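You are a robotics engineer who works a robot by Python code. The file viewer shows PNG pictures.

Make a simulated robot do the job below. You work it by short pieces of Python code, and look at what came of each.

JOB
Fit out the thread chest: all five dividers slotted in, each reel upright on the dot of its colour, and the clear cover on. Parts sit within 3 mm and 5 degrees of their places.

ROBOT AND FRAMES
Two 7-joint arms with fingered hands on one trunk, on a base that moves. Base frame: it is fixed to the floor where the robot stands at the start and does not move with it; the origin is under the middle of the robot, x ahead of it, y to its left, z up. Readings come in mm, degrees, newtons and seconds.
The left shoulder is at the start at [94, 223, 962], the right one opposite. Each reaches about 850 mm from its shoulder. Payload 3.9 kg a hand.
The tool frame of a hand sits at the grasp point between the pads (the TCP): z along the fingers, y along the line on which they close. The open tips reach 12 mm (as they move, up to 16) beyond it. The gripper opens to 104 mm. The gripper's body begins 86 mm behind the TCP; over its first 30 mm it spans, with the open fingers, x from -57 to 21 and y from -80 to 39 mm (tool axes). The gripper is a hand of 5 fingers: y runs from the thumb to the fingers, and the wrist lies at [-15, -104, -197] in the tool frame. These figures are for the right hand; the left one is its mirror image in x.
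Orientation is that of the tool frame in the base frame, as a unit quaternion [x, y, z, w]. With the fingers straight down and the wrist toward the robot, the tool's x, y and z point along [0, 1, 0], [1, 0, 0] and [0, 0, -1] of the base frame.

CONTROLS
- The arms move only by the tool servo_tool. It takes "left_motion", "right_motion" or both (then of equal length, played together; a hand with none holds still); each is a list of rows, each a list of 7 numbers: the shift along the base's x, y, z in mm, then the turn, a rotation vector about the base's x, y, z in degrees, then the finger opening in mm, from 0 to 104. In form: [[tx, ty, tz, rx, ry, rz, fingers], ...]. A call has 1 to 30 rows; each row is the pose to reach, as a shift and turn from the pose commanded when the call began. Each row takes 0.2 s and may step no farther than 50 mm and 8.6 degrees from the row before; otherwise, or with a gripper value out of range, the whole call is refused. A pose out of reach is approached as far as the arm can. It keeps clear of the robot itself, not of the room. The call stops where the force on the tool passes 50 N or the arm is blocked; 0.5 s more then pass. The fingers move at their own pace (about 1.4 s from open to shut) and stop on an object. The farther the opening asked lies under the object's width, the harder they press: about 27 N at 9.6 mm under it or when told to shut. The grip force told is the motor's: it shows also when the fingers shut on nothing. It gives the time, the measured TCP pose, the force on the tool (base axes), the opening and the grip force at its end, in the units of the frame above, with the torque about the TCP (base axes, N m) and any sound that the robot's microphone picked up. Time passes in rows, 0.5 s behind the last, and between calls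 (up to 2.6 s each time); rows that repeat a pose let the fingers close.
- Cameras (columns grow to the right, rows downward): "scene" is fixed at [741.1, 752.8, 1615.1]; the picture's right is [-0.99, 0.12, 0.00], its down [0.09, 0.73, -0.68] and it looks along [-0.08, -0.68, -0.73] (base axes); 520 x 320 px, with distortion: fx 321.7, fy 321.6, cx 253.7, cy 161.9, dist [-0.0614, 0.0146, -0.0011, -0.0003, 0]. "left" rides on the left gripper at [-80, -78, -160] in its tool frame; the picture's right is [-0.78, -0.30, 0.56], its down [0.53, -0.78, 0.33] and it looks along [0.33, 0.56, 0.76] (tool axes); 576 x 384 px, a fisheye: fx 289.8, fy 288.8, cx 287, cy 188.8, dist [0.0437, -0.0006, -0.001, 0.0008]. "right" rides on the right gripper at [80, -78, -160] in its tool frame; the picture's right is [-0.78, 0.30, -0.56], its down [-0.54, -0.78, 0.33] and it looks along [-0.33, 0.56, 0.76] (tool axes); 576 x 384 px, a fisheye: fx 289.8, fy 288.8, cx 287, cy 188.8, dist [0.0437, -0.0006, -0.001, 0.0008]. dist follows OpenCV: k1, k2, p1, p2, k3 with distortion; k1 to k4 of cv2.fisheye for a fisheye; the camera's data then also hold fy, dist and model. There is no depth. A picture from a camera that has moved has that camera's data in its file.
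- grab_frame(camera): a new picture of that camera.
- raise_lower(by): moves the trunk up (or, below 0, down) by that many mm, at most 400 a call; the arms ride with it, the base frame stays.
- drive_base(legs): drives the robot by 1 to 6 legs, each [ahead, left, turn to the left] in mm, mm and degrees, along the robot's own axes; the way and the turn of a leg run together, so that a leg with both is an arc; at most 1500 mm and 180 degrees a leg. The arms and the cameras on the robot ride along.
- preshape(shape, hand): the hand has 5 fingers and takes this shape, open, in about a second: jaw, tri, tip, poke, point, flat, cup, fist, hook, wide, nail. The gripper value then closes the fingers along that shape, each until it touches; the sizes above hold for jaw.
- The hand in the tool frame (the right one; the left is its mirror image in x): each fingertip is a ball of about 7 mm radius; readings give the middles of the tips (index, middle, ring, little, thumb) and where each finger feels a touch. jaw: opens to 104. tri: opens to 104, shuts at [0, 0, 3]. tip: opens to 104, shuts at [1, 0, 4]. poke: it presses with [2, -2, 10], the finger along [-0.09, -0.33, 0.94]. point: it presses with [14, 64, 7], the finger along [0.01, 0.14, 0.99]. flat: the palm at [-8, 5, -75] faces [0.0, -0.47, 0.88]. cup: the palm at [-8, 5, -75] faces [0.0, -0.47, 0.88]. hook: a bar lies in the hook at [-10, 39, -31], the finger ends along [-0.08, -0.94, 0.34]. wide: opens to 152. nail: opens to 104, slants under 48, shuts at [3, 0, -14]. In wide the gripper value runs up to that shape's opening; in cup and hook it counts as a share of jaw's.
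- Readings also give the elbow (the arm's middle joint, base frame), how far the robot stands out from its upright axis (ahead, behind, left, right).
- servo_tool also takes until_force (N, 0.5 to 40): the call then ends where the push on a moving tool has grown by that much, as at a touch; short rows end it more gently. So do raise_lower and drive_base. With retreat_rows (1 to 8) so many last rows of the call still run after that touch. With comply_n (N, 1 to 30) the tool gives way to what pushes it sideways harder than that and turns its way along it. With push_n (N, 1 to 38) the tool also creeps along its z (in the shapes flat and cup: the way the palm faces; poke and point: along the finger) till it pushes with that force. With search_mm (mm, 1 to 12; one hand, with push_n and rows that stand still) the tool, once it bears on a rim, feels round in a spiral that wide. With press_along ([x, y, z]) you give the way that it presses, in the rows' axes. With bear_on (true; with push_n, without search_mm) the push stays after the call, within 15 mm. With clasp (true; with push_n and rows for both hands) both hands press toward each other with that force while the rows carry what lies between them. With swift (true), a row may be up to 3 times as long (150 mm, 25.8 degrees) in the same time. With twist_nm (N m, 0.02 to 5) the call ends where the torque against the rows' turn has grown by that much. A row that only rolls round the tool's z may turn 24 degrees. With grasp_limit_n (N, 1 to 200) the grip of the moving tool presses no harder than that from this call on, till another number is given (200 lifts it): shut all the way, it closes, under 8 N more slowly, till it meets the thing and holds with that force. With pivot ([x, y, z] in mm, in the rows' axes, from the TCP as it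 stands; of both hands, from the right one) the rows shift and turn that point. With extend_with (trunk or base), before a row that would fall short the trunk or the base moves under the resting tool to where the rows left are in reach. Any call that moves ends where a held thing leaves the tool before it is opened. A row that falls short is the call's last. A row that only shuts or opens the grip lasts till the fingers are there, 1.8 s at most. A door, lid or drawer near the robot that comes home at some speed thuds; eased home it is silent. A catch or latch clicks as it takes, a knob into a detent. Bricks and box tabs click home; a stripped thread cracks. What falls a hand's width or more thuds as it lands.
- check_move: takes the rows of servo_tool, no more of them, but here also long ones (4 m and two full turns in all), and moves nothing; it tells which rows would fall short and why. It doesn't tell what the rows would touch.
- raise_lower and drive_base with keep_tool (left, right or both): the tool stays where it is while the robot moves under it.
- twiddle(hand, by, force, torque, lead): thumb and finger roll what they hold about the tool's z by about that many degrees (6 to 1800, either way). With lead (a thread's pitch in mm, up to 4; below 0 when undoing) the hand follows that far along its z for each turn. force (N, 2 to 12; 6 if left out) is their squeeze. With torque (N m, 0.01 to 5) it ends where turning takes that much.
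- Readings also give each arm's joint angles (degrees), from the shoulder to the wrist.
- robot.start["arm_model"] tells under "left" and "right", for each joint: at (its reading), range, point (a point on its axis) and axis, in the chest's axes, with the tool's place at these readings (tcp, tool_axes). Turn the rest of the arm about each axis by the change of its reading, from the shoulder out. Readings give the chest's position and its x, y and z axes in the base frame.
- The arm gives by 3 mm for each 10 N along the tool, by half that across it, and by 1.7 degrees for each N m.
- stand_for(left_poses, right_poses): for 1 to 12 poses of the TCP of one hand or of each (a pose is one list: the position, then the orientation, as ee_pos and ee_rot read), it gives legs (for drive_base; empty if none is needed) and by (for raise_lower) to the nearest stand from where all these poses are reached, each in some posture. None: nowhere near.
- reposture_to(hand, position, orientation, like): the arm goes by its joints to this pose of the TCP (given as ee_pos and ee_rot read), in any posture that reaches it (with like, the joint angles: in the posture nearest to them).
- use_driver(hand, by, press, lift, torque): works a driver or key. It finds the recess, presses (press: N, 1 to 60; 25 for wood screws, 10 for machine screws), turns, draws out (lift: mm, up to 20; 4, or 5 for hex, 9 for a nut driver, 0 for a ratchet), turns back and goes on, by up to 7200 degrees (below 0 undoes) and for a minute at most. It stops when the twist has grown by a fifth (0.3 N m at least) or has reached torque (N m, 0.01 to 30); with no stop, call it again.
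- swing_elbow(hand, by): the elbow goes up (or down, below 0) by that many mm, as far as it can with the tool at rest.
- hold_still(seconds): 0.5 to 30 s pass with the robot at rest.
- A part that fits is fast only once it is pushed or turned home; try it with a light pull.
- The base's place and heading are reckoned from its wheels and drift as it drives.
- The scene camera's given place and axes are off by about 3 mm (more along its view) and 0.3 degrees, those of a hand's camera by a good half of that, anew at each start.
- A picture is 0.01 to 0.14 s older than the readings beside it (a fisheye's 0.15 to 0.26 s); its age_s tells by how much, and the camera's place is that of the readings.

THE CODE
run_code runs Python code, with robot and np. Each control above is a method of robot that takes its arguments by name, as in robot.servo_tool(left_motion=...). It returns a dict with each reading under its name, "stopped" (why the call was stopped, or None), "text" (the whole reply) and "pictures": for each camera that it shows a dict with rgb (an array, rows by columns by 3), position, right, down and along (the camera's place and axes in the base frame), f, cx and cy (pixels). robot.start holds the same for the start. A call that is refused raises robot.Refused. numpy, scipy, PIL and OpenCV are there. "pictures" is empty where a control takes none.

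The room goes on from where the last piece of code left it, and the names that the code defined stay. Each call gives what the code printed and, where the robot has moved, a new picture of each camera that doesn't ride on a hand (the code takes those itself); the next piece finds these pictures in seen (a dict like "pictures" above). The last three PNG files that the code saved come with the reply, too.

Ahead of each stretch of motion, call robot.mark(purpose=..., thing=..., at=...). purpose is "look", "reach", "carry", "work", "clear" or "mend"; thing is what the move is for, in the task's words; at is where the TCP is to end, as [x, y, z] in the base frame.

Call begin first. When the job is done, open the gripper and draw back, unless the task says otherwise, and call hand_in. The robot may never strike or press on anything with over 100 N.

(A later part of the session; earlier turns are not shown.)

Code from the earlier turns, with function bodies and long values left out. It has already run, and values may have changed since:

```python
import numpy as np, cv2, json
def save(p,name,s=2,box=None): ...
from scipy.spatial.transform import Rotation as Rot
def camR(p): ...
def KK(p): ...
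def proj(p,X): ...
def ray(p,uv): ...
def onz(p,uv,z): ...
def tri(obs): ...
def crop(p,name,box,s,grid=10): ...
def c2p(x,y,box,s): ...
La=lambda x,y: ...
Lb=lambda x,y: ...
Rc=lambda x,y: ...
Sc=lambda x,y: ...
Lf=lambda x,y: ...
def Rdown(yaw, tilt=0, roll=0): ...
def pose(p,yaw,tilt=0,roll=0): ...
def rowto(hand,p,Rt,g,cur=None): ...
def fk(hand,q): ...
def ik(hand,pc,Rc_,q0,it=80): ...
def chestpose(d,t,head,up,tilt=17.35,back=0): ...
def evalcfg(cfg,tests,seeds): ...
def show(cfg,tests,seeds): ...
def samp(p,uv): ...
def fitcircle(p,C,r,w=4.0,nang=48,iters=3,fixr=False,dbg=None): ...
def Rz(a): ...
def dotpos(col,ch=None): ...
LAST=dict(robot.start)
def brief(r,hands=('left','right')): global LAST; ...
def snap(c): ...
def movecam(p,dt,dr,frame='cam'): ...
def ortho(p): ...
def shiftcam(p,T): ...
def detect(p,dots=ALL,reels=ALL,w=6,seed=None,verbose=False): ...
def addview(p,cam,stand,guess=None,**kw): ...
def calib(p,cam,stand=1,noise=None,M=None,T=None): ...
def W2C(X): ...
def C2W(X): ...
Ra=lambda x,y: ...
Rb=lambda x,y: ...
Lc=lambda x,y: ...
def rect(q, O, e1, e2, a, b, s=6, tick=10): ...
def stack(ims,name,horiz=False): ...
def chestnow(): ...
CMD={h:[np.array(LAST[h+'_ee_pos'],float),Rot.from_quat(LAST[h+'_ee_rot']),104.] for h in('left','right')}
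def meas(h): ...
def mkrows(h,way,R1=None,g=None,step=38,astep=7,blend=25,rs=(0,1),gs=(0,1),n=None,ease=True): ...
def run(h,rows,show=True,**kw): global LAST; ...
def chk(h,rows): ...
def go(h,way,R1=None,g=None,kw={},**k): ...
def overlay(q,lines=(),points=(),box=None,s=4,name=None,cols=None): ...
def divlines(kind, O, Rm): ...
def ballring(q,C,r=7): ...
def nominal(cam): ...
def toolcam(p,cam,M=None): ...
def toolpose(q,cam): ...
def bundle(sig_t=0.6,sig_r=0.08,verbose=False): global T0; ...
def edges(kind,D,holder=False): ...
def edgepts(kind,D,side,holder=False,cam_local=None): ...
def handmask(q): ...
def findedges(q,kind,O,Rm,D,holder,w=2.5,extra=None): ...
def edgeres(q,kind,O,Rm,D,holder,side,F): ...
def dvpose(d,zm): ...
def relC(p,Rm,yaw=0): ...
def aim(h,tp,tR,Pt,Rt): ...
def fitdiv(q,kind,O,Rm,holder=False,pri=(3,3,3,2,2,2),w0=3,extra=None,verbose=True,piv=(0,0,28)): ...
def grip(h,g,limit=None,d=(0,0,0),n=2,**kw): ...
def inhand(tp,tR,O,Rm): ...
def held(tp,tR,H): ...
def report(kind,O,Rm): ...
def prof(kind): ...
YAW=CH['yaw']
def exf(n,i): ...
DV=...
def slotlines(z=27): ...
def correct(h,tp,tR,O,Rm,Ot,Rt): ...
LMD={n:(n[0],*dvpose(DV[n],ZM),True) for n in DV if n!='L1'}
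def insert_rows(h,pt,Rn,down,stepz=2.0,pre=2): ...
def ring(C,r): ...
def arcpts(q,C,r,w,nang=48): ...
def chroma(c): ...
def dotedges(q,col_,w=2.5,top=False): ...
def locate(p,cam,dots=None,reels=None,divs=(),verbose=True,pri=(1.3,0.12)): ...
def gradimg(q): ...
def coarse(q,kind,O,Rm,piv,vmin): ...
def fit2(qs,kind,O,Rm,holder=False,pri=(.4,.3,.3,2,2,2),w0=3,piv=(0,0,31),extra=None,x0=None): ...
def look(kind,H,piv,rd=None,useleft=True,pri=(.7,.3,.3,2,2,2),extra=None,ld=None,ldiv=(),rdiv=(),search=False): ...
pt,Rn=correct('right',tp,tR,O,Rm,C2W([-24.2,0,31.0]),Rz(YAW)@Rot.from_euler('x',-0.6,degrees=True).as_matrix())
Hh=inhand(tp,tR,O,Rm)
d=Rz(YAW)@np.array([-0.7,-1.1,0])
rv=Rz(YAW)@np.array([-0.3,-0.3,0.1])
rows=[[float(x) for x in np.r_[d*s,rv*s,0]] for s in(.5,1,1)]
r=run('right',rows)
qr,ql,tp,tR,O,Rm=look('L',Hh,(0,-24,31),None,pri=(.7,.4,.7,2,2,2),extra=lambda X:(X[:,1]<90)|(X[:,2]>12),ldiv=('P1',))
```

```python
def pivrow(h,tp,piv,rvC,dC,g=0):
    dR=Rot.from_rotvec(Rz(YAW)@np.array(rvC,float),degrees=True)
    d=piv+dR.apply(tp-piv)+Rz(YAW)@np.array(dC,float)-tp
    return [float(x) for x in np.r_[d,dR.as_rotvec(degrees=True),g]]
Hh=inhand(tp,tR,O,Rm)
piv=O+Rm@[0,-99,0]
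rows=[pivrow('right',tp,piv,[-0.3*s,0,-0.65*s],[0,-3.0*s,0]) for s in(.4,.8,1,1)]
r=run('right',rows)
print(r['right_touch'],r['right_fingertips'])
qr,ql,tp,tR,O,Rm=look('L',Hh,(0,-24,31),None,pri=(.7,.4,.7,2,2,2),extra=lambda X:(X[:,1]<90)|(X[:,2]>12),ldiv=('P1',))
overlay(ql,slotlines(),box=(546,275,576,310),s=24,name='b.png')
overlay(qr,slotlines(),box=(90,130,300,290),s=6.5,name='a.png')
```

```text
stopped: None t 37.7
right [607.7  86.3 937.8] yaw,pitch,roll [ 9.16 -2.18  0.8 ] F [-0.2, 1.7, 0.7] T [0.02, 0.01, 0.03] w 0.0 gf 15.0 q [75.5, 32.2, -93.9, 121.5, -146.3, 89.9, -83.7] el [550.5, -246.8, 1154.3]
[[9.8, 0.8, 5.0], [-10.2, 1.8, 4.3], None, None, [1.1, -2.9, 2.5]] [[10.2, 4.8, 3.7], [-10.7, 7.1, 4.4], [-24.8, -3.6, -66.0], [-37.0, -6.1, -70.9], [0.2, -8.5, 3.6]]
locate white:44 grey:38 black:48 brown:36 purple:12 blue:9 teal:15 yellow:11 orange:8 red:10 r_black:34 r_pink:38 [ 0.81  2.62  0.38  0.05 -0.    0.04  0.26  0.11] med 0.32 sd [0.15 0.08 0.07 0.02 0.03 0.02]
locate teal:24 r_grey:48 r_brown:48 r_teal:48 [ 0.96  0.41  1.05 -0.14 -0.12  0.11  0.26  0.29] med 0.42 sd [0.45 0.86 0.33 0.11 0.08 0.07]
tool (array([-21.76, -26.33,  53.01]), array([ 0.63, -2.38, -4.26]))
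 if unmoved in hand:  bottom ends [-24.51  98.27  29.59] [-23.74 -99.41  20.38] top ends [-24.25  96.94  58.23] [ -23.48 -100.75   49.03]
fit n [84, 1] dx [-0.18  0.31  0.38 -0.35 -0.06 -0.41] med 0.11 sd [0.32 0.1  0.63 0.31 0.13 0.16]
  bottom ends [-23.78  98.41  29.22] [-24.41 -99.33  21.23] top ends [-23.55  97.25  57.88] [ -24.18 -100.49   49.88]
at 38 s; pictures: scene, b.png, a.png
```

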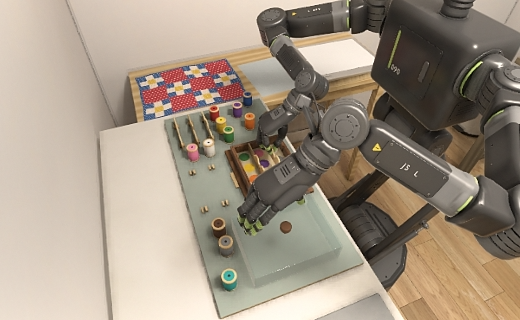

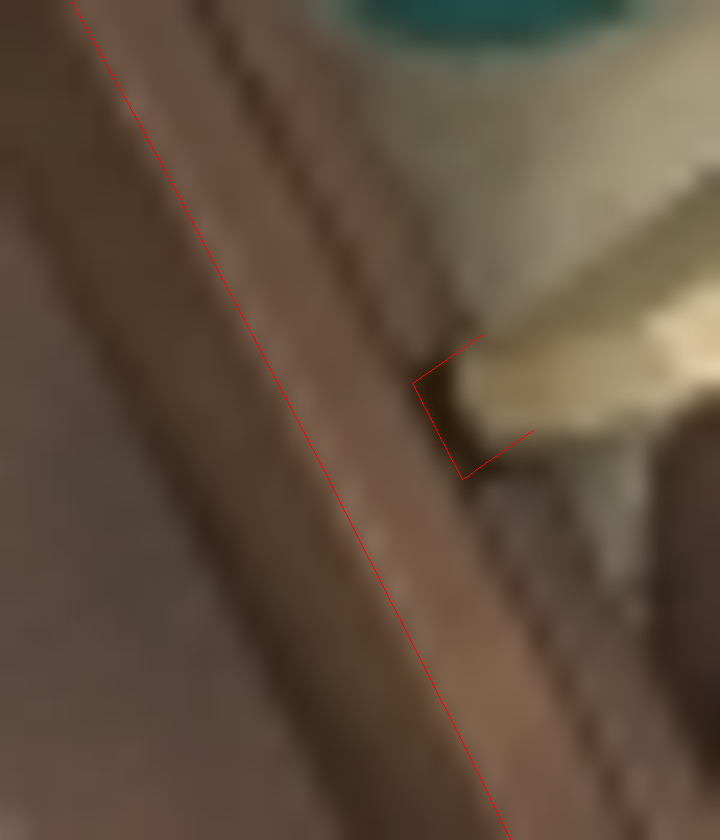

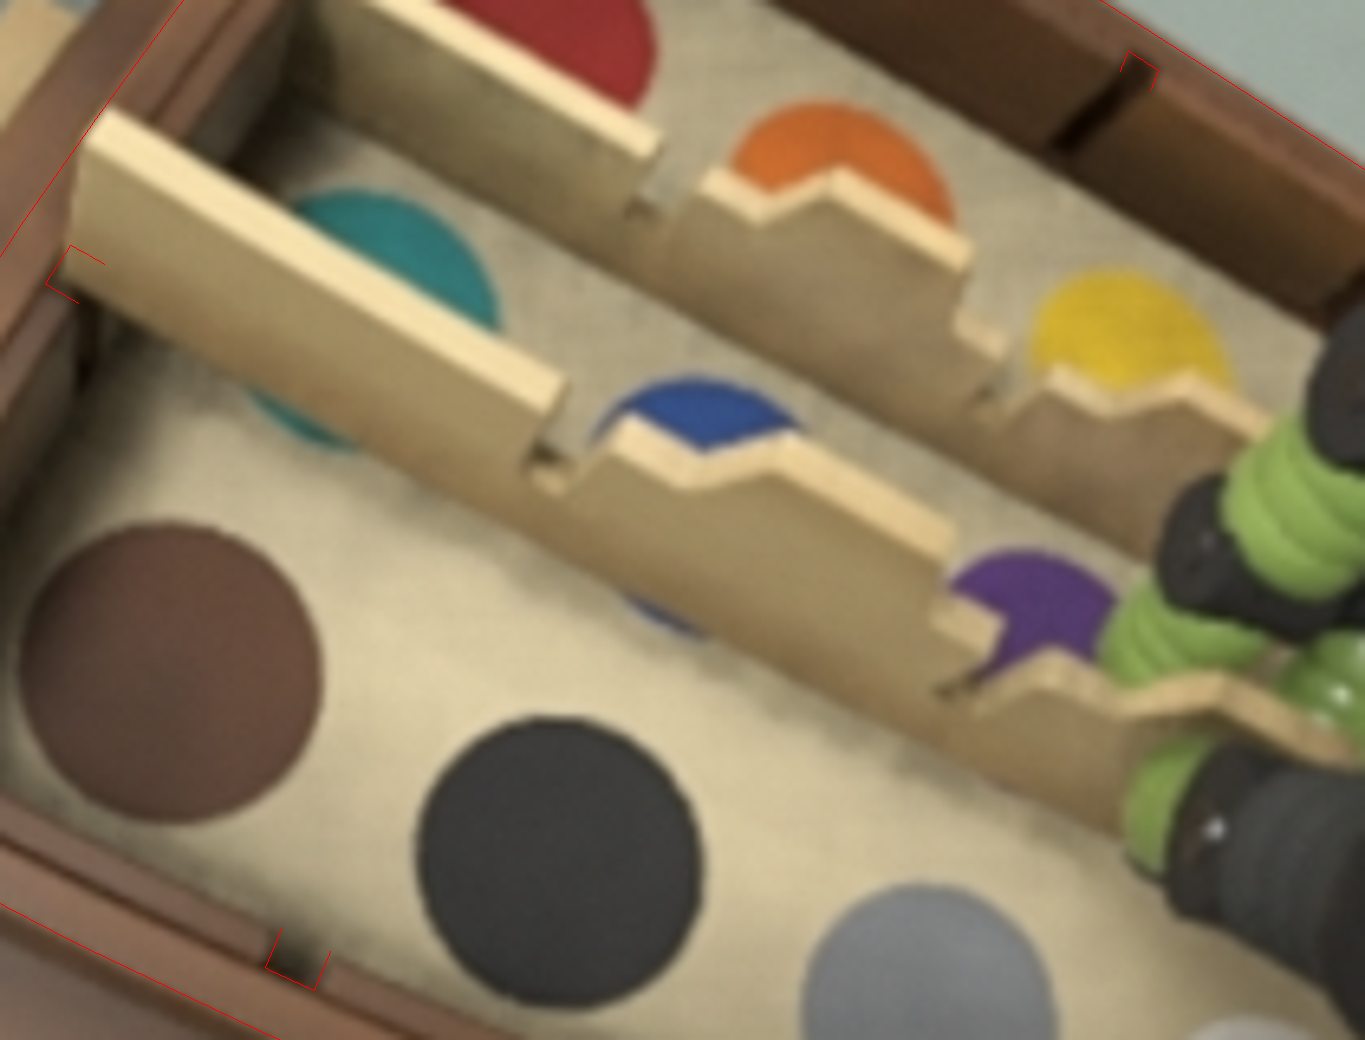

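```python
Hh=inhand(tp,tR,O,Rm)
piv=O+Rm@[0,-99,3]
rows=[pivrow('right',tp,piv,[-2.3*s,0,0.08*min(1,3*s)],[0,0.2*s,0]) for s in(.2,.4,.6,.8,1)]
r=run('right',rows)
print(r['right_touch'],r['right_fingertips'])
qr,ql,tp,tR,O,Rm=look('L',Hh,(0,-24,31),None,pri=(.7,.4,.7,2,2,2),extra=lambda X:(X[:,1]<90)|(X[:,2]>12),ldiv=('P1',))
overlay(ql,slotlines(),box=(546,275,576,310),s=24,name='b.png')
overlay(qr,slotlines(),box=(90,130,300,290),s=6.5,name='a.png')
```

```text
stopped: None t 39.3
right [607.   87.6 935. ] yaw,pitch,roll [ 9.21 -2.44 -1.99] F [0.4, -0.1, 0.6] T [0.06, -0.04, -0.03] w 0.0 gf 15.3 q [76.0, 30.2, -94.7, 120.3, -146.0, 92.0, -84.4] el [554.7, -236.0, 1162.0]
[[7.3, 0.8, 4.5], [-9.0, 2.1, 4.5], None, None, [0.0, -2.6, 3.4]] [[7.1, 4.8, 4.0], [-8.8, 6.9, 3.7], [-24.8, -3.6, -66.0], [-37.0, -6.1, -70.9], [0.2, -8.5, 3.6]]
locate white:42 grey:43 black:48 brown:38 purple:11 blue:9 teal:16 yellow:14 orange:11 red:10 r_black:37 r_pink:42 [ 1.67 -0.27 -1.07  0.14 -0.38  0.34  0.27  0.11] med 0.34 sd [0.15 0.07 0.07 0.02 0.03 0.01]
locate teal:24 r_grey:48 r_brown:48 r_teal:48 [ 0.96  0.36  0.95 -0.16 -0.13  0.1   0.3   0.3 ] med 0.42 sd [0.45 0.87 0.34 0.11 0.08 0.07]
tool (array([-21.18, -26.01,  50.59]), array([-1.64, -2.37, -4.24]))
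 if unmoved in hand:  bottom ends [-23.2  97.7  21.9] [ -23.92 -100.21   21.73] top ends [-22.92  97.67  50.57] [ -23.64 -100.23   50.4 ]
fit n [41, 7] dx [ 0.67  0.68 -0.66 -0.91  1.04 -0.75] med 0.28 sd [0.48 0.14 0.93 0.44 0.24 0.22]
  bottom ends [-21.52  97.85  19.26] [ -24.78 -100.     22.28] top ends [-20.72  98.28  47.92] [-23.98 -99.58  50.94]
at 39 s; pictures: scene, b.png, a.png
```

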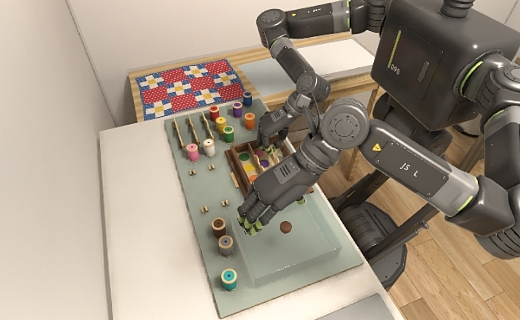

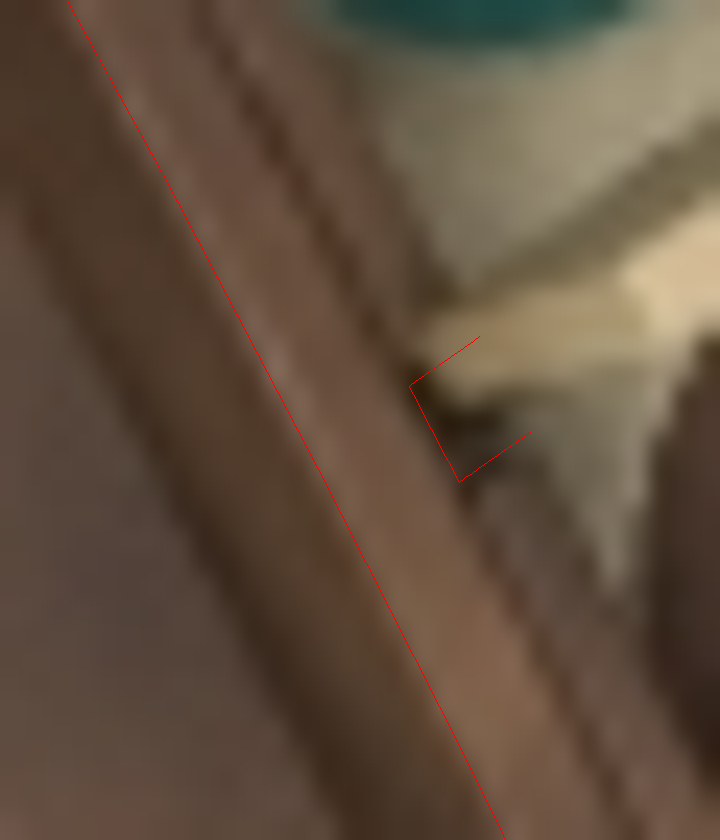

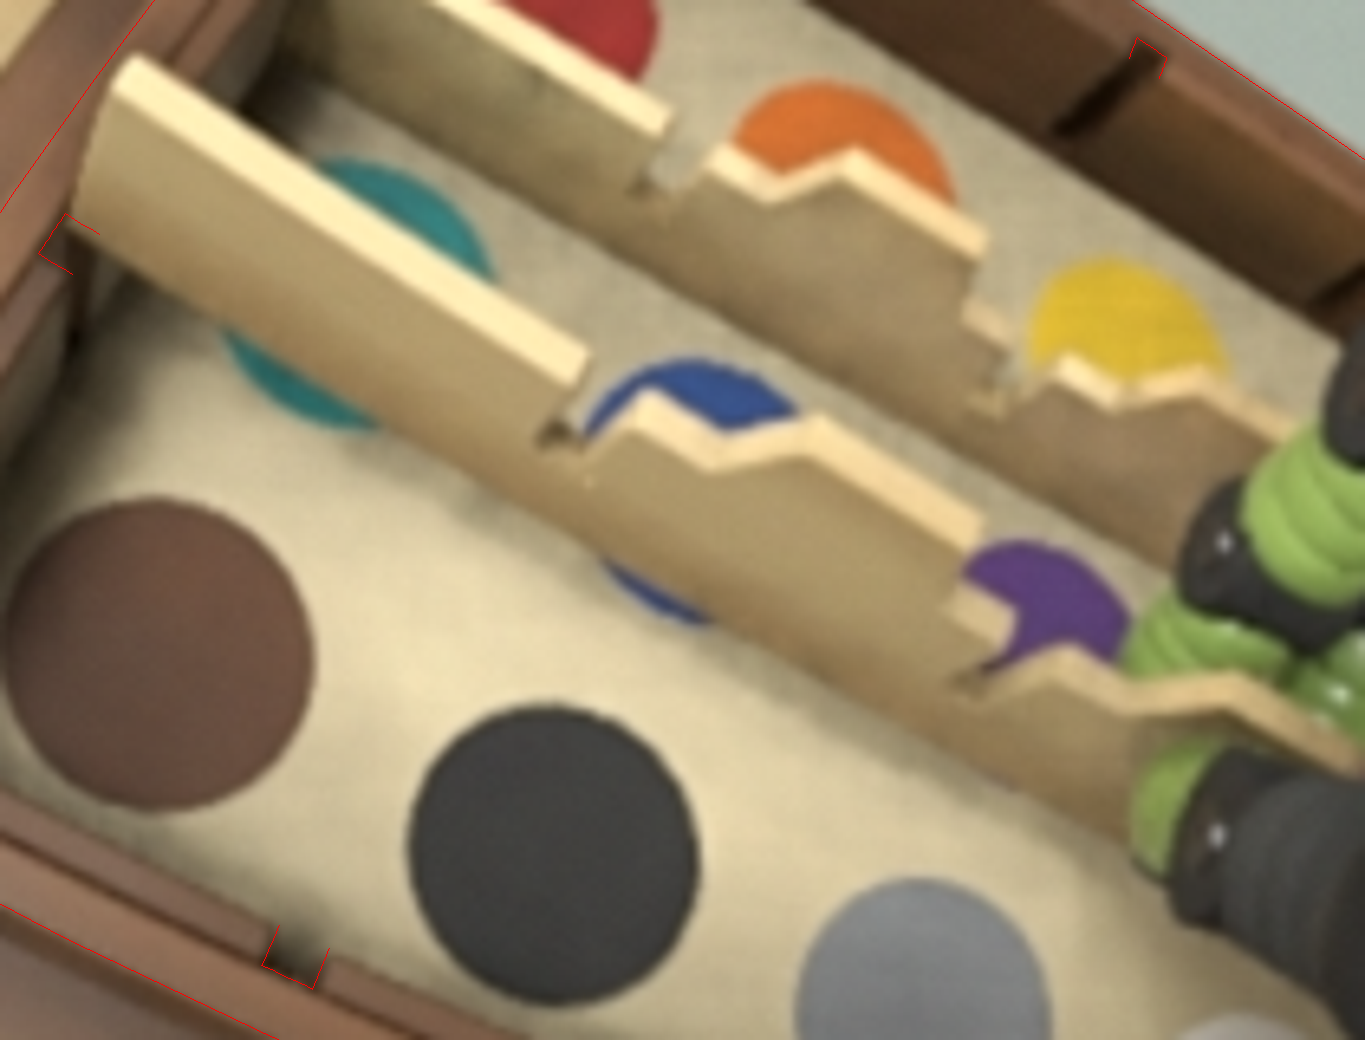

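```python
piv=C2W([-24,-99,24])
rows=[pivrow('right',tp,piv,[-0.7*s,0,0.95*s],[0,0.3*s,0]) for s in np.arange(1,11)/10]
r=run('right',rows)
print(r['right_touch'],r['right_fingertips'])
qr,ql,tp,tR,O,Rm=look('L',Hh,(0,-24,31),None,pri=(.7,.4,.7,3,2,2),extra=lambda X:(X[:,1]<90)|(X[:,2]>12),ldiv=('P1',),search=True)
overlay(ql,slotlines(),box=(546,275,576,310),s=24,name='b.png')
overlay(qr,slotlines()+divlines('L',O,Rm),box=(90,130,300,290),s=6.5,name='a.png')
```

```text
stopped: None t 41.4
right [604.9  87.3 935.1] yaw,pitch,roll [ 9.88 -2.61 -2.75] F [0.3, 0.7, 0.5] T [0.02, -0.01, 0.0] w 0.0 gf 14.7 q [76.1, 29.8, -95.1, 120.5, -146.3, 92.6, -84.6] el [557.1, -233.9, 1158.5]
[[6.8, 1.1, 4.0], [-10.0, 1.1, 4.8], None, None, [0.4, -2.8, 2.7]] [[7.1, 4.8, 4.0], [-8.8, 6.9, 3.7], [-24.8, -3.6, -66.0], [-37.0, -6.1, -70.9], [0.2, -8.5, 3.6]]
locate white:39 grey:45 black:48 brown:37 purple:13 blue:14 teal:18 yellow:10 red:10 r_black:37 r_pink:30 [ 2.8   0.2  -0.59 -0.01 -0.5   0.26  0.26  0.1 ] med 0.35 sd [0.16 0.07 0.08 0.02 0.03 0.02]
locate teal:24 r_grey:48 r_brown:48 r_teal:48 [ 0.82  0.05  1.1  -0.2  -0.12  0.14  0.23  0.28] med 0.46 sd [0.45 0.94 0.33 0.12 0.08 0.08]
tool (array([-22.71, -24.87,  49.77]), array([-2.18, -2.4 , -3.71]))
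 if unmoved in hand:  bottom ends [-25.85  98.52  19.88] [-24.76 -99.37  21.62] top ends [-25.57  98.77  48.56] [-24.49 -99.12  50.3 ]
coarse [ 5.32  0.    0.   -0.8 ]
fit n [83, 4] dx [ 0.05 -0.45 -0.11  0.69 -0.39 -0.55] med 0.08 sd [0.26 0.09 0.51 0.28 0.11 0.14]
  bottom ends [-24.39  98.44  21.25] [-25.23 -99.46  20.62] top ends [-24.32  98.35  49.93] [-25.15 -99.55  49.3 ]
at 41 s; pictures: scene, b.png, a.png
```

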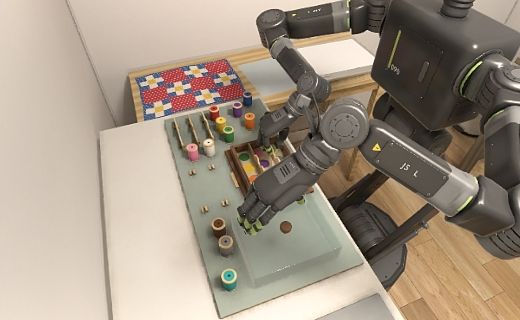

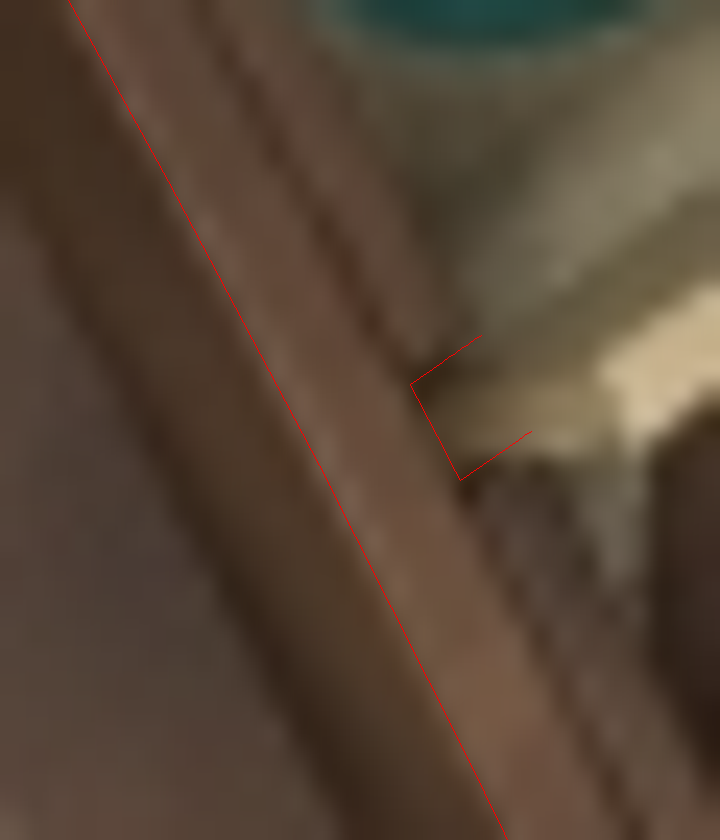

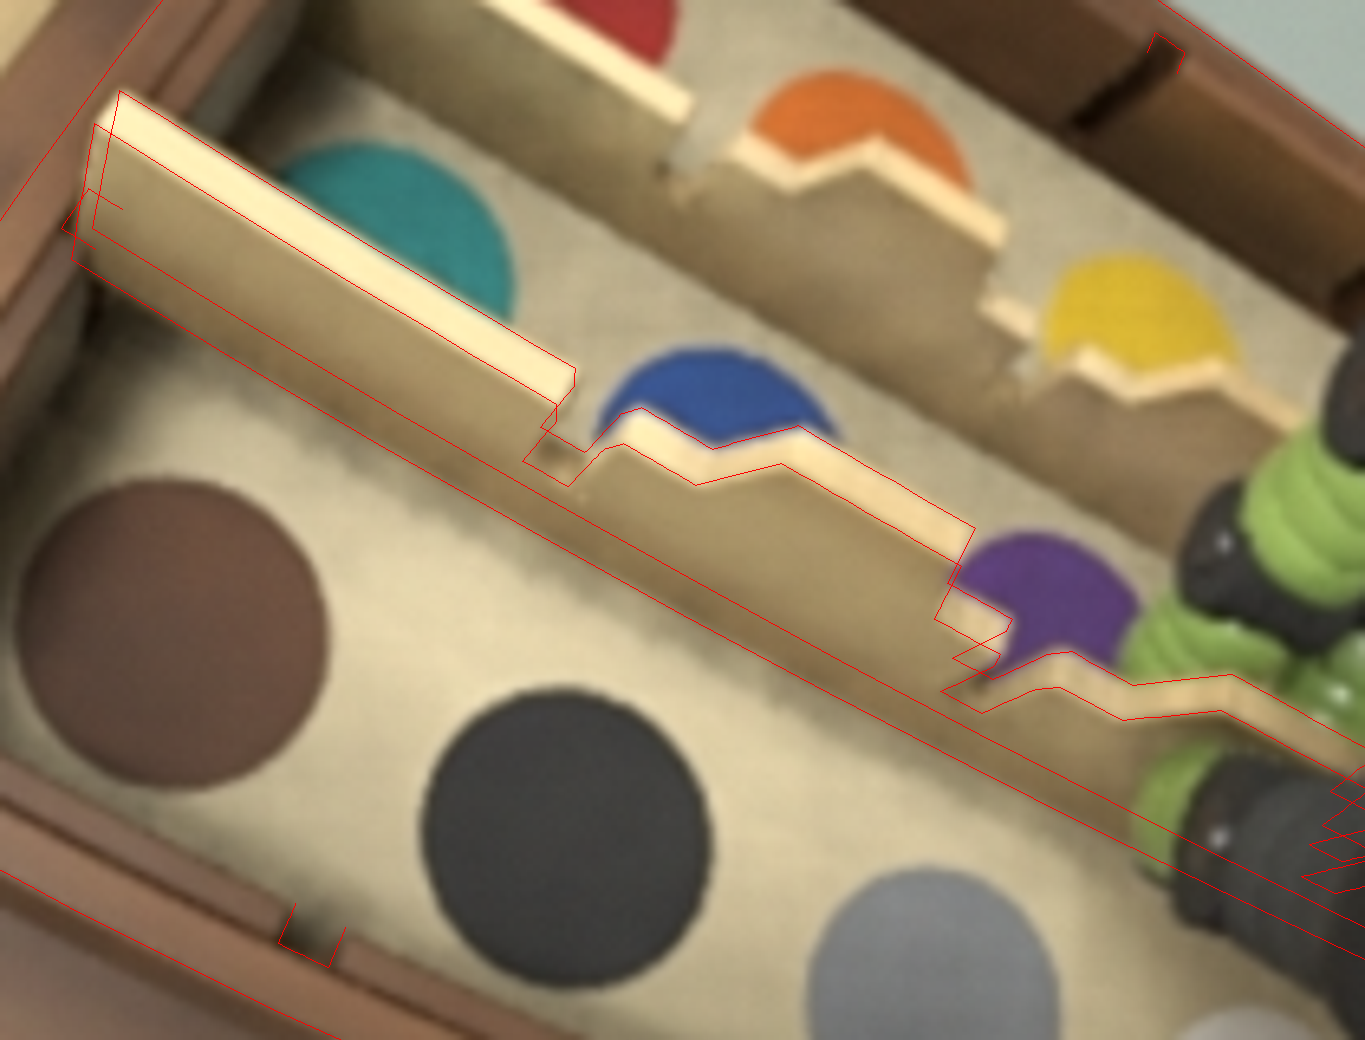

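```python
Hh=inhand(tp,tR,O,Rm)
d=Rz(YAW)@np.array([0.5,0.4,0])
rows=[[d[0],d[1],-z,0,0,0,0] for z in(4,8,12,16,19,21,22.5,24,25,26)]
r=run('right',[[float(x) for x in r_] for r_ in rows],until_force=5)
qr,ql,tp,tR,O,Rm=look('L',Hh,(0,-24,31),None,pri=(.7,.4,.7,3,2,2),extra=lambda X:(X[:,1]<90),ldiv=('P1',))
overlay(qr,slotlines(),box=(0,60,400,384),s=3.4,name='a.png')
```

```text
stopped: stopped in row 9 (right hand): the force on the tool changed by as much as was asked; the commanded pose now lies on the row's line, as far along as the tool got t 43.7
right [605.7  88.4 914.3] yaw,pitch,roll [ 9.81 -2.61 -2.75] F [0.3, -0.8, 0.9] T [0.03, 0.0, 0.01] w 0.0 gf 14.7 q [74.3, 29.4, -96.9, 118.8, -148.9, 90.9, -83.8] el [554.0, -235.6, 1150.0]
locate white:28 grey:39 black:45 brown:33 purple:18 blue:27 teal:24 yellow:10 red:10 r_black:21 r_pink:44 [ 1.18  0.94  0.57  0.01 -0.08  0.03  0.28  0.09] med 0.38 sd [0.12 0.06 0.08 0.02 0.02 0.01]
locate teal:22 r_grey:48 r_brown:48 r_teal:48 [ 0.3  -0.34  1.4  -0.24 -0.07  0.17  0.07  0.25] med 0.5 sd [0.43 1.01 0.32 0.13 0.07 0.08]
tool (array([-21.97, -24.49,  29.32]), array([-2.79, -2.53, -3.73]))
 if unmoved in hand:  bottom ends [-23.52  98.52  -0.51] [-24.49 -99.38   0.96] top ends [-23.5   98.73  28.17] [-24.47 -99.16  29.64]
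fit n [74, 2] dx [-0.01  0.2  -0.03  0.45  0.91  0.32] med 0.13 sd [0.26 0.14 0.53 0.34 0.12 0.16]
  bottom ends [-24.7   98.97   0.44] [-24.58 -98.94   0.34] top ends [-24.22  98.95  29.11] [-24.1  -98.95  29.01]
at 44 s; pictures: scene, a.png
```

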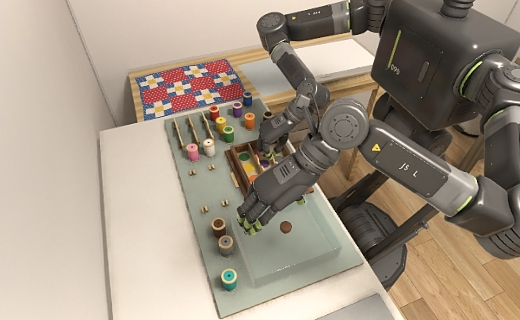

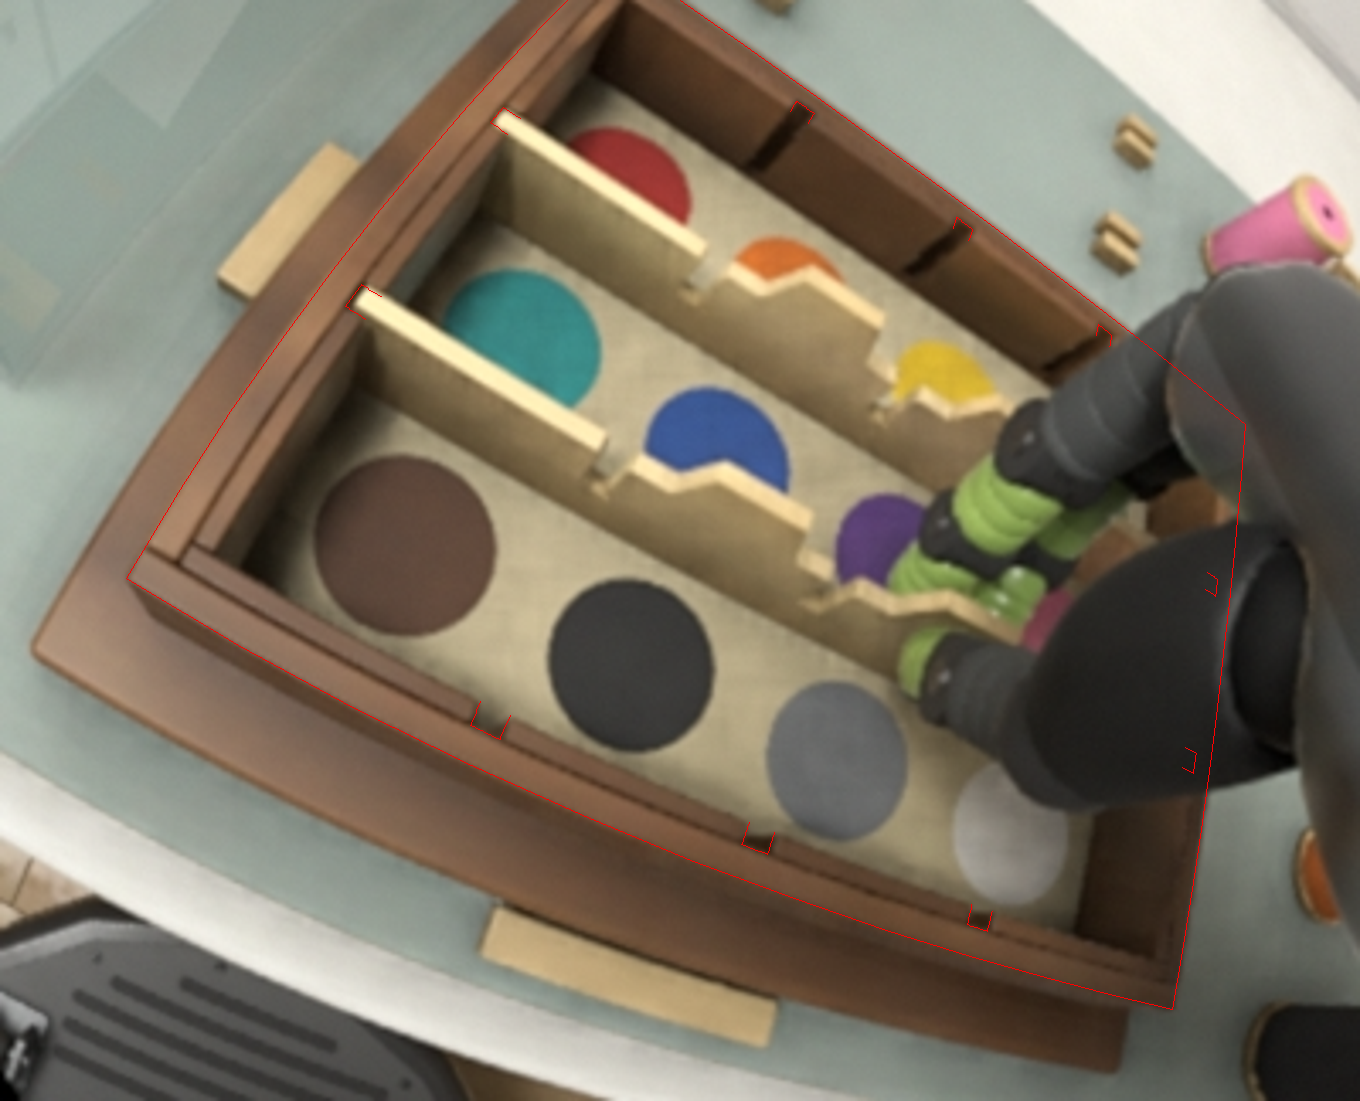

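```python
LMD['P2']=('L',C2W([-24,0,-1.4]),Rz(YAW),False)
def multirow(h,poses,g=20):
    p0,R0,_=CMD[h]
    return [[float(x) for x in np.r_[P_-p0,(R_*R0.inv()).as_rotvec(degrees=True),g]] for P_,R_ in poses]
for v_ in(48,0,-48):
    for sg in(-1,1):
        ps=[(C2W([-24,-24,110]),Rdown(YAW)),(C2W([120,-250,100]),Rdown(YAW)),(C2W([120,-250,22]),Rdown(YAW)),(C2W([120,-250,100]),Rdown(YAW)),(C2W([0,v_,95]),Rdown(YAW+sg*90)),(C2W([0,v_,32]),Rdown(YAW+sg*90))]
        print(v_,sg,chk('right',multirow('right',ps)))
cp,cR=chestnow()
q0=np.array(LAST['right_joint angles'])
for tgt in ([120,-250,100],[170,-250,100],[220,-250,100],[170,-250,160]):
    tg=C2W(tgt)
    qa,err,mg,j,el=ik('right',cR.T@(tg-cp),cR.T@Rdown(YAW).as_matrix(),q0,it=30)
    qb=qa.copy(); qb[4]+=180; qb[5]*=-1; qb[6]+=180
    path=np.array([cp+cR@fk('right',qa+(qb-qa)*s)[0] for s in np.linspace(0,1,11)])
    print(tgt,qa.round(0),el,np.linalg.norm(path-path[0],axis=1).max().round(0),(path[:,2].min()-path[0,2]).round(0),W2C(path)[:,0].max().round(0))
```

```text
48 -1 every row is in reach
48 1 right hand would fall short: row 5, 6 (row 5: joint 7 at its end (1 is at the shoulder); short by 135.0 mm and 39.0 degrees; another posture of the arm reaches the last pose; with extend_with the robot looks for a place from which the rows are in reach)
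0 -1 every row is in reach
0 1 right hand would fall short: row 5, 6 (row 5: joint 7 at its end (1 is at the shoulder); short by 138.0 mm and 45.0 degrees; another posture of the arm reaches the last pose; with extend_with the robot looks for a place from which the rows are in reach)
-48 -1 every row is in reach
-48 1 right hand would fall short: row 5, 6 (row 5: joint 7 at its end (1 is at the shoulder); short by 118.0 mm and 47.0 degrees; another posture of the arm reaches the last pose; with extend_with the robot looks for a place from which the rows are in reach)
[120, -250, 100] [  89.   56.  -97.   95. -119.   55. -130.] [ 238.68 -481.93   -5.15] 236.0 -0.0 230.0
[170, -250, 100] [  90.   48.  -99.   81. -113.   52. -137.] [ 271.12 -453.1    -0.69] 231.0 -0.0 283.0
[220, -250, 100] [  90.   39.  -99.   64. -106.   49. -147.] [ 303.07 -415.27   -3.23] 230.0 -0.0 337.0
[170, -250, 160] [  95.   48.  -96.   81. -109.   58. -140.] [ 268.16 -455.13   20.87] 254.0 -0.0 286.0
at 44 s; pictures: scene
```

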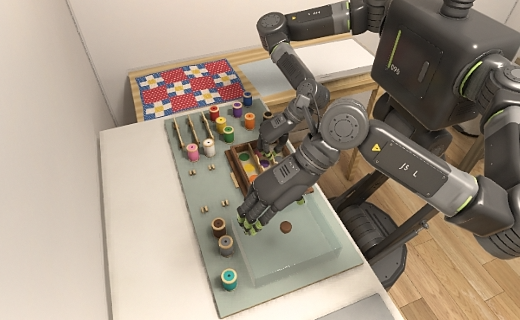

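```python
def simcam(p,cam,tp,tR):
    t=toolcam(p,cam); q=dict(p); q['position']=tp+tR.apply(t['position']); q['right'],q['down'],q['along']=tR.apply(camR(t)); return q
for T_,yw in (([-100,290,150],-25),([-90,280,150],-35),([-110,260,140],-40),([-70,300,150],-35)):
    qq=simcam(ql,'left',C2W(T_),Rdown(YAW+yw))
    print(T_,yw,'cam',W2C(qq['position']).round(0),'wrist',W2C(C2W(T_)+Rdown(YAW+yw).apply([15,-104,-197])).round(0),proj(qq,C2W([[-75,48,30],[-75,-48,30],[-75,-48,0],[75,-48,30],[75,48,30],[-48,72,0]])).round(0).tolist())
    print('   ',chk('left',multirow('left',[(C2W(T_),Rdown(YAW+yw))],104)))
for v_ in(48,-48):
    q_,err,mg,j,el=ik('right',cR.T@(C2W([0,v_,60])-cp),cR.T@Rdown(YAW-90).as_matrix(),q0,it=100); print(q_.round(0),mg,W2C(cp+cR@el).round(0))
```

```text
[-100, 290, 150] -25 cam [-203.  253.  310.] wrist [-188.  348.  347.] [[458.0, 72.0], [487.0, 21.0], [489.0, 37.0], [393.0, 4.0], [362.0, 46.0], [434.0, 95.0]]
    every row is in reach
[-90, 280, 150] -35 cam [-198.  261.  310.] wrist [-167.  352.  347.] [[430.0, 74.0], [450.0, 21.0], [453.0, 37.0], [357.0, 18.0], [332.0, 63.0], [409.0, 100.0]]
    every row is in reach
[-110, 260, 140] -40 cam [-219.  251.  300.] wrist [-180.  338.  337.] [[393.0, 80.0], [411.0, 25.0], [417.0, 41.0], [322.0, 30.0], [299.0, 76.0], [375.0, 107.0]]
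    every row is in reach
[-70, 300, 150] -35 cam [-178.  281.  310.] wrist [-147.  372.  347.] [[450.0, 64.0], [467.0, 13.0], [470.0, 29.0], [372.0, 10.0], [349.0, 53.0], [428.0, 91.0]]
    every row is in reach
[  99.  -10. -120.   69.  -79.  100.  -16.] 12.676700805945416 [-115. -105.  383.]
[ 103.    4. -124.   86.  -83.   95.  -14.] 20.20028910583551 [-109. -189.  408.]
at 44 s; pictures: scene
```

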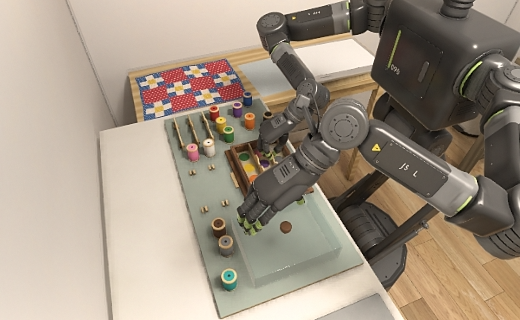

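```python
def both(rl,rr):
    n=max(len(rl),len(rr)); rl=rl+[rl[-1]]*(n-len(rl)); rr=rr+[rr[-1]]*(n-len(rr))
    t=robot.check_move(left_motion=rl,right_motion=rr)['text']
    if 'fall short' in t: print('NOT RUN',t); return None
    r=robot.servo_tool(left_motion=rl,right_motion=rr); brief(r)
    for h,rows in(('left',rl),('right',rr)):
        l=rows[-1]
        if r.get('stopped'): CMD[h]=[*meas(h),l[6]]
        else: CMD[h]=[CMD[h][0]+np.array(l[:3]),Rot.from_rotvec(l[3:6],degrees=True)*CMD[h][1],l[6]]
    return r
robot.mark(purpose='clear',thing='long divider',at=(CMD['right'][0]+[0,0,40]).tolist())
r=grip('right',20,n=2)
GS=C2W([120,-250.5,21.5])
robot.mark(purpose='reach',thing='short divider',at=GS.tolist())
CMD['right'][:2]=list(meas('right')); CMD['left'][0]=meas('left')[0]
p0=CMD['right'][0]
rr=mkrows('right',[p0+[0,0,62],GS+[0,0,70],GS+[0,0,32]],Rdown(YAW),18,step=36,blend=25,rs=(.15,.8))
rl=mkrows('left',[C2W([-120,300,150])],Rdown(YAW-40),n=len(rr))
r=both(rl,rr)
PB=snap('right'); save(PB,'r.png',2.4); PL=snap('left'); save(PL,'l.png',2.4)
q=locate(PB,'right',divs=['S1','S2','S3']); tp,tR=toolpose(q,'right'); print('tool',relC(tp,tR),'reading',relC(*meas('right')),'cmd',relC(*CMD['right'][:2]))
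```

```text
stopped: None t 45.4
right [605.4  88.4 914. ] yaw,pitch,roll [ 9.88 -2.61 -2.75] F [1.1, -0.5, 0.3] T [-0.02, 0.02, -0.01] w 18.9 gf 0.1 q [74.2, 29.4, -97.0, 118.8, -148.9, 90.8, -83.8] el [554.0, -235.6, 1150.0]
stopped: None t 49.0
left [ 434.9  378.7 1033.5] yaw,pitch,roll [-26.24  -0.1   -0.06] F [0.5, -0.3, -0.6] T [-0.01, -0.01, 0.02] w 104.0 gf 0.1 q [64.1, 88.7, -63.0, 137.7, 83.4, -54.2, 11.0] el [87.7, 599.2, 1225.8]
right [ 796.7 -102.1  936.7] yaw,pitch,roll [13.9   0.12  0.34] F [0.0, 0.2, -0.3] T [-0.02, -0.03, 0.03] w 18.2 gf 0.0 q [77.9, 55.2, -89.5, 92.5, -124.9, 52.8, -130.9] el [500.1, -364.4, 1188.1]
locate r_white:48 r_pink:48 r_green:48 r_yellow:48 r_red:40 [-0.12  1.54  0.64 -0.16  0.08 -0.05  0.    0.4 ] med 0.28 sd [0.26 0.2  0.09 0.05 0.07 0.03]
tool (array([ 119.12, -253.4 ,   52.02]), array([ 0.23, -0.04,  0.39])) reading (array([ 119.19, -253.04,   51.86]), array([0.34, 0.12, 0.43])) cmd (array([ 120. , -250.5,   53.5]), array([-0., -0.,  0.]))
at 49 s; pictures: scene, r.png, l.png
```

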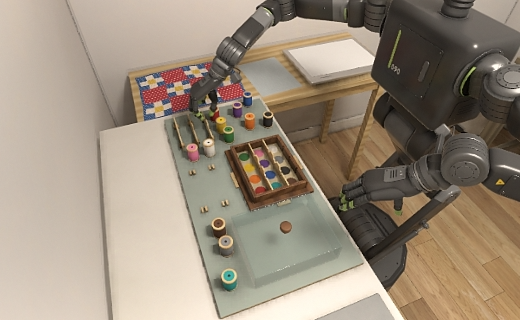

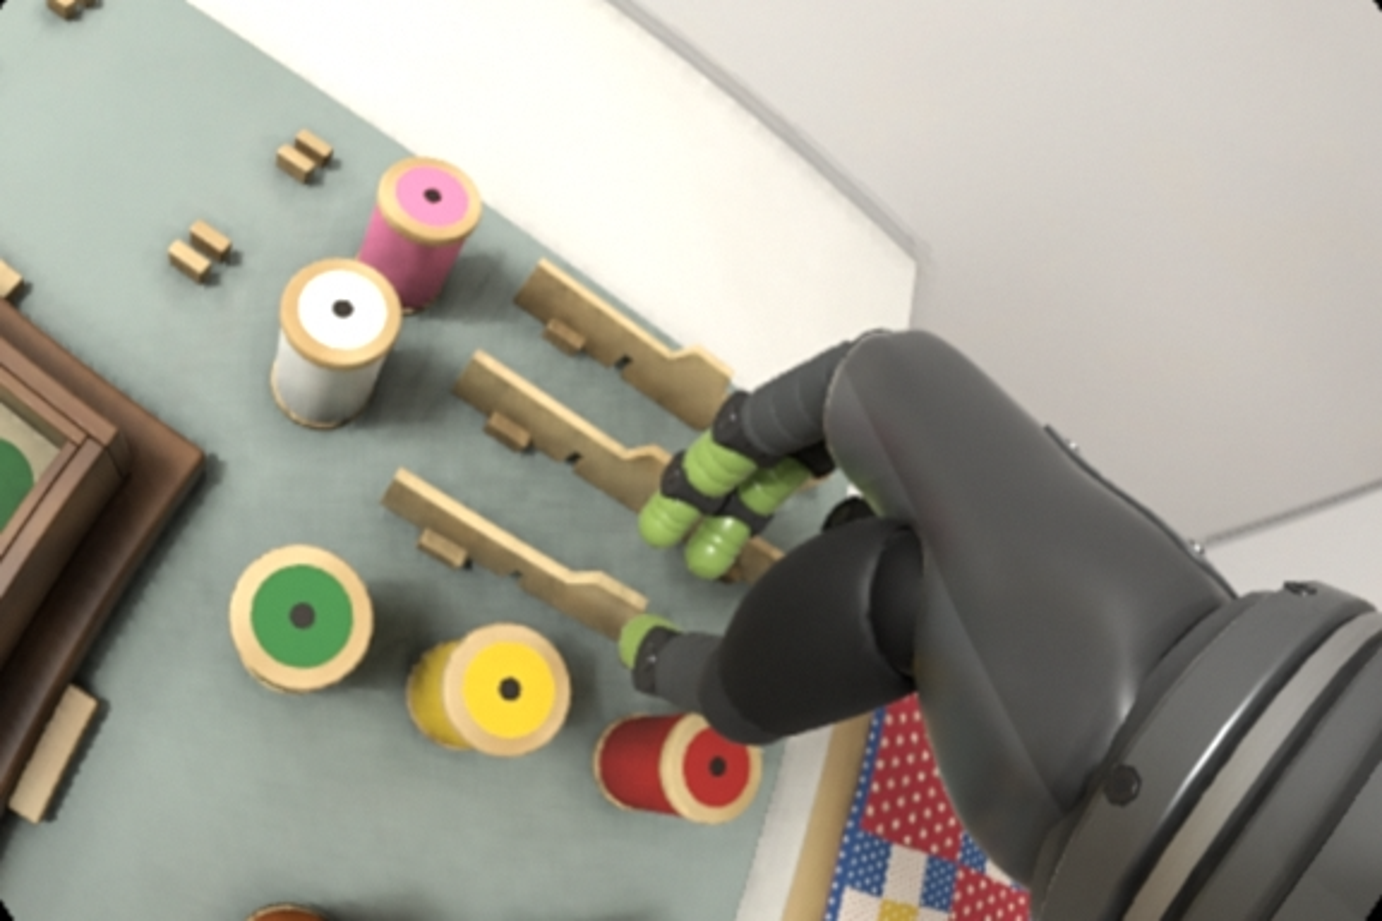

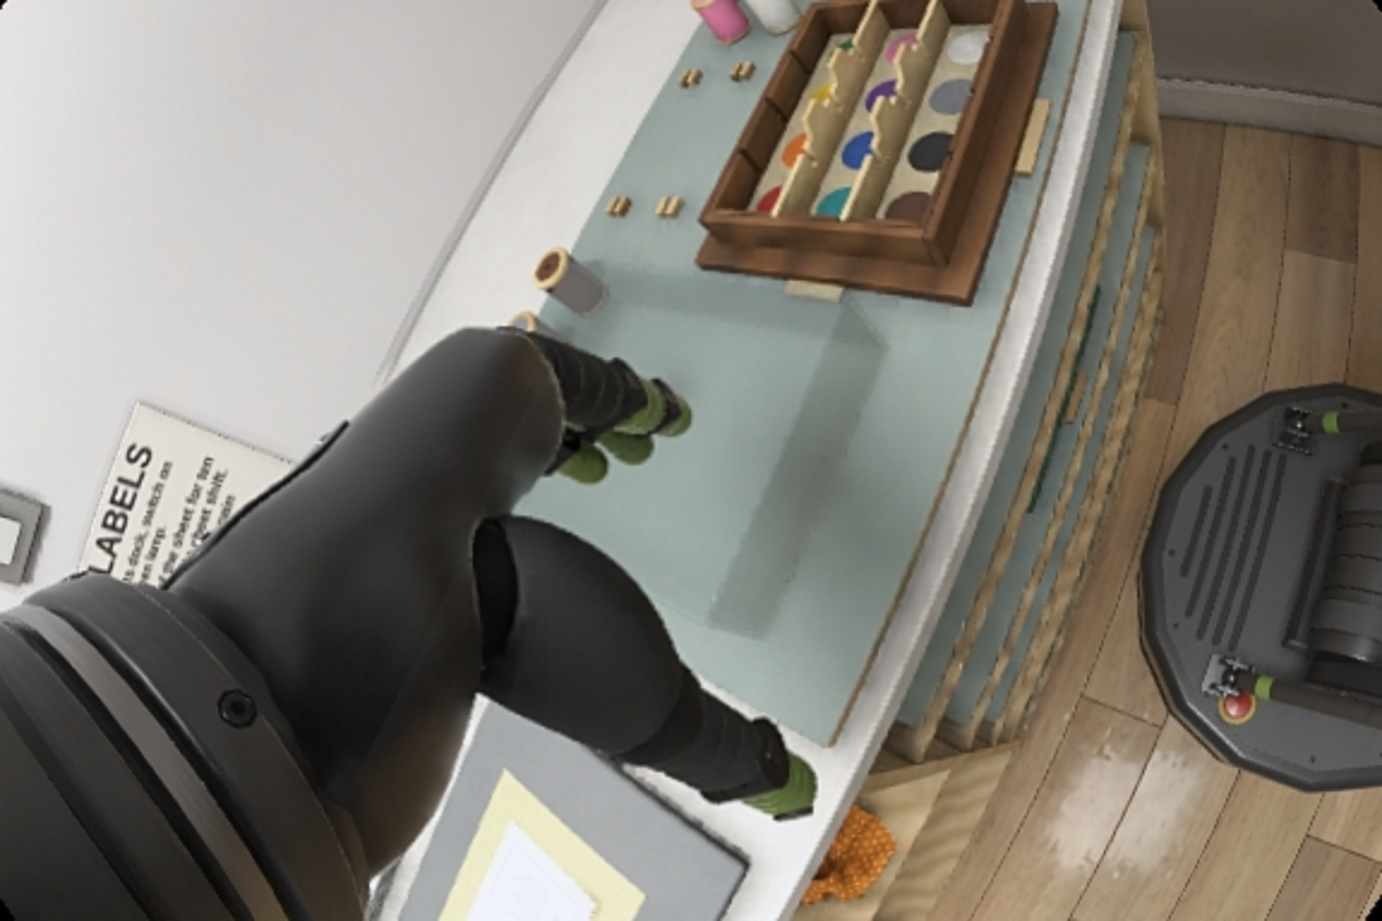

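```python
def pickdiv(name,tp,tR,limit=18):
    d=DV[name]
    pt,Rt=aim('right',tp,tR,C2W([d[0],d[1],22.0]),Rdown(YAW))
    p0=CMD['right'][0]
    r=go('right',[np.r_[pt[:2],p0[2]-10],pt],Rt,14,step=12,blend=6,gs=(.2,1),rs=(0,.5))
    PB=snap('right'); q=locate(PB,'right',divs=[k for k in('S1','S2','S3') if k in LMD]); tp,tR=toolpose(q,'right'); print('tool',relC(tp,tR),'reading',relC(*meas('right')))
    save(PB,'r.png',2)
    return q,tp,tR
q,tp,tR=pickdiv('S1',tp,tR)
```

```text
stopped: None t 50.1
right [797.6 -97.1 906.6] yaw,pitch,roll [13.49  0.21  0.27] F [-0.3, -0.7, -0.1] T [-0.02, 0.0, 0.03] w 14.3 gf 0.1 q [74.9, 53.6, -90.2, 90.7, -128.3, 50.5, -128.2] el [504.4, -359.4, 1174.5]
locate r_white:48 r_pink:48 r_green:48 r_yellow:48 r_red:45 [ 1.12 -0.12  0.76 -0.03  0.01 -0.05  0.    0.45] med 0.3 sd [0.2  0.16 0.07 0.05 0.06 0.02]
tool (array([ 120.87, -248.8 ,   22.88]), array([ 0.2 , -0.01, -0.11])) reading (array([ 121.22, -248.39,   21.76]), array([0.27, 0.21, 0.02]))
at 50 s; pictures: scene, r.png
```

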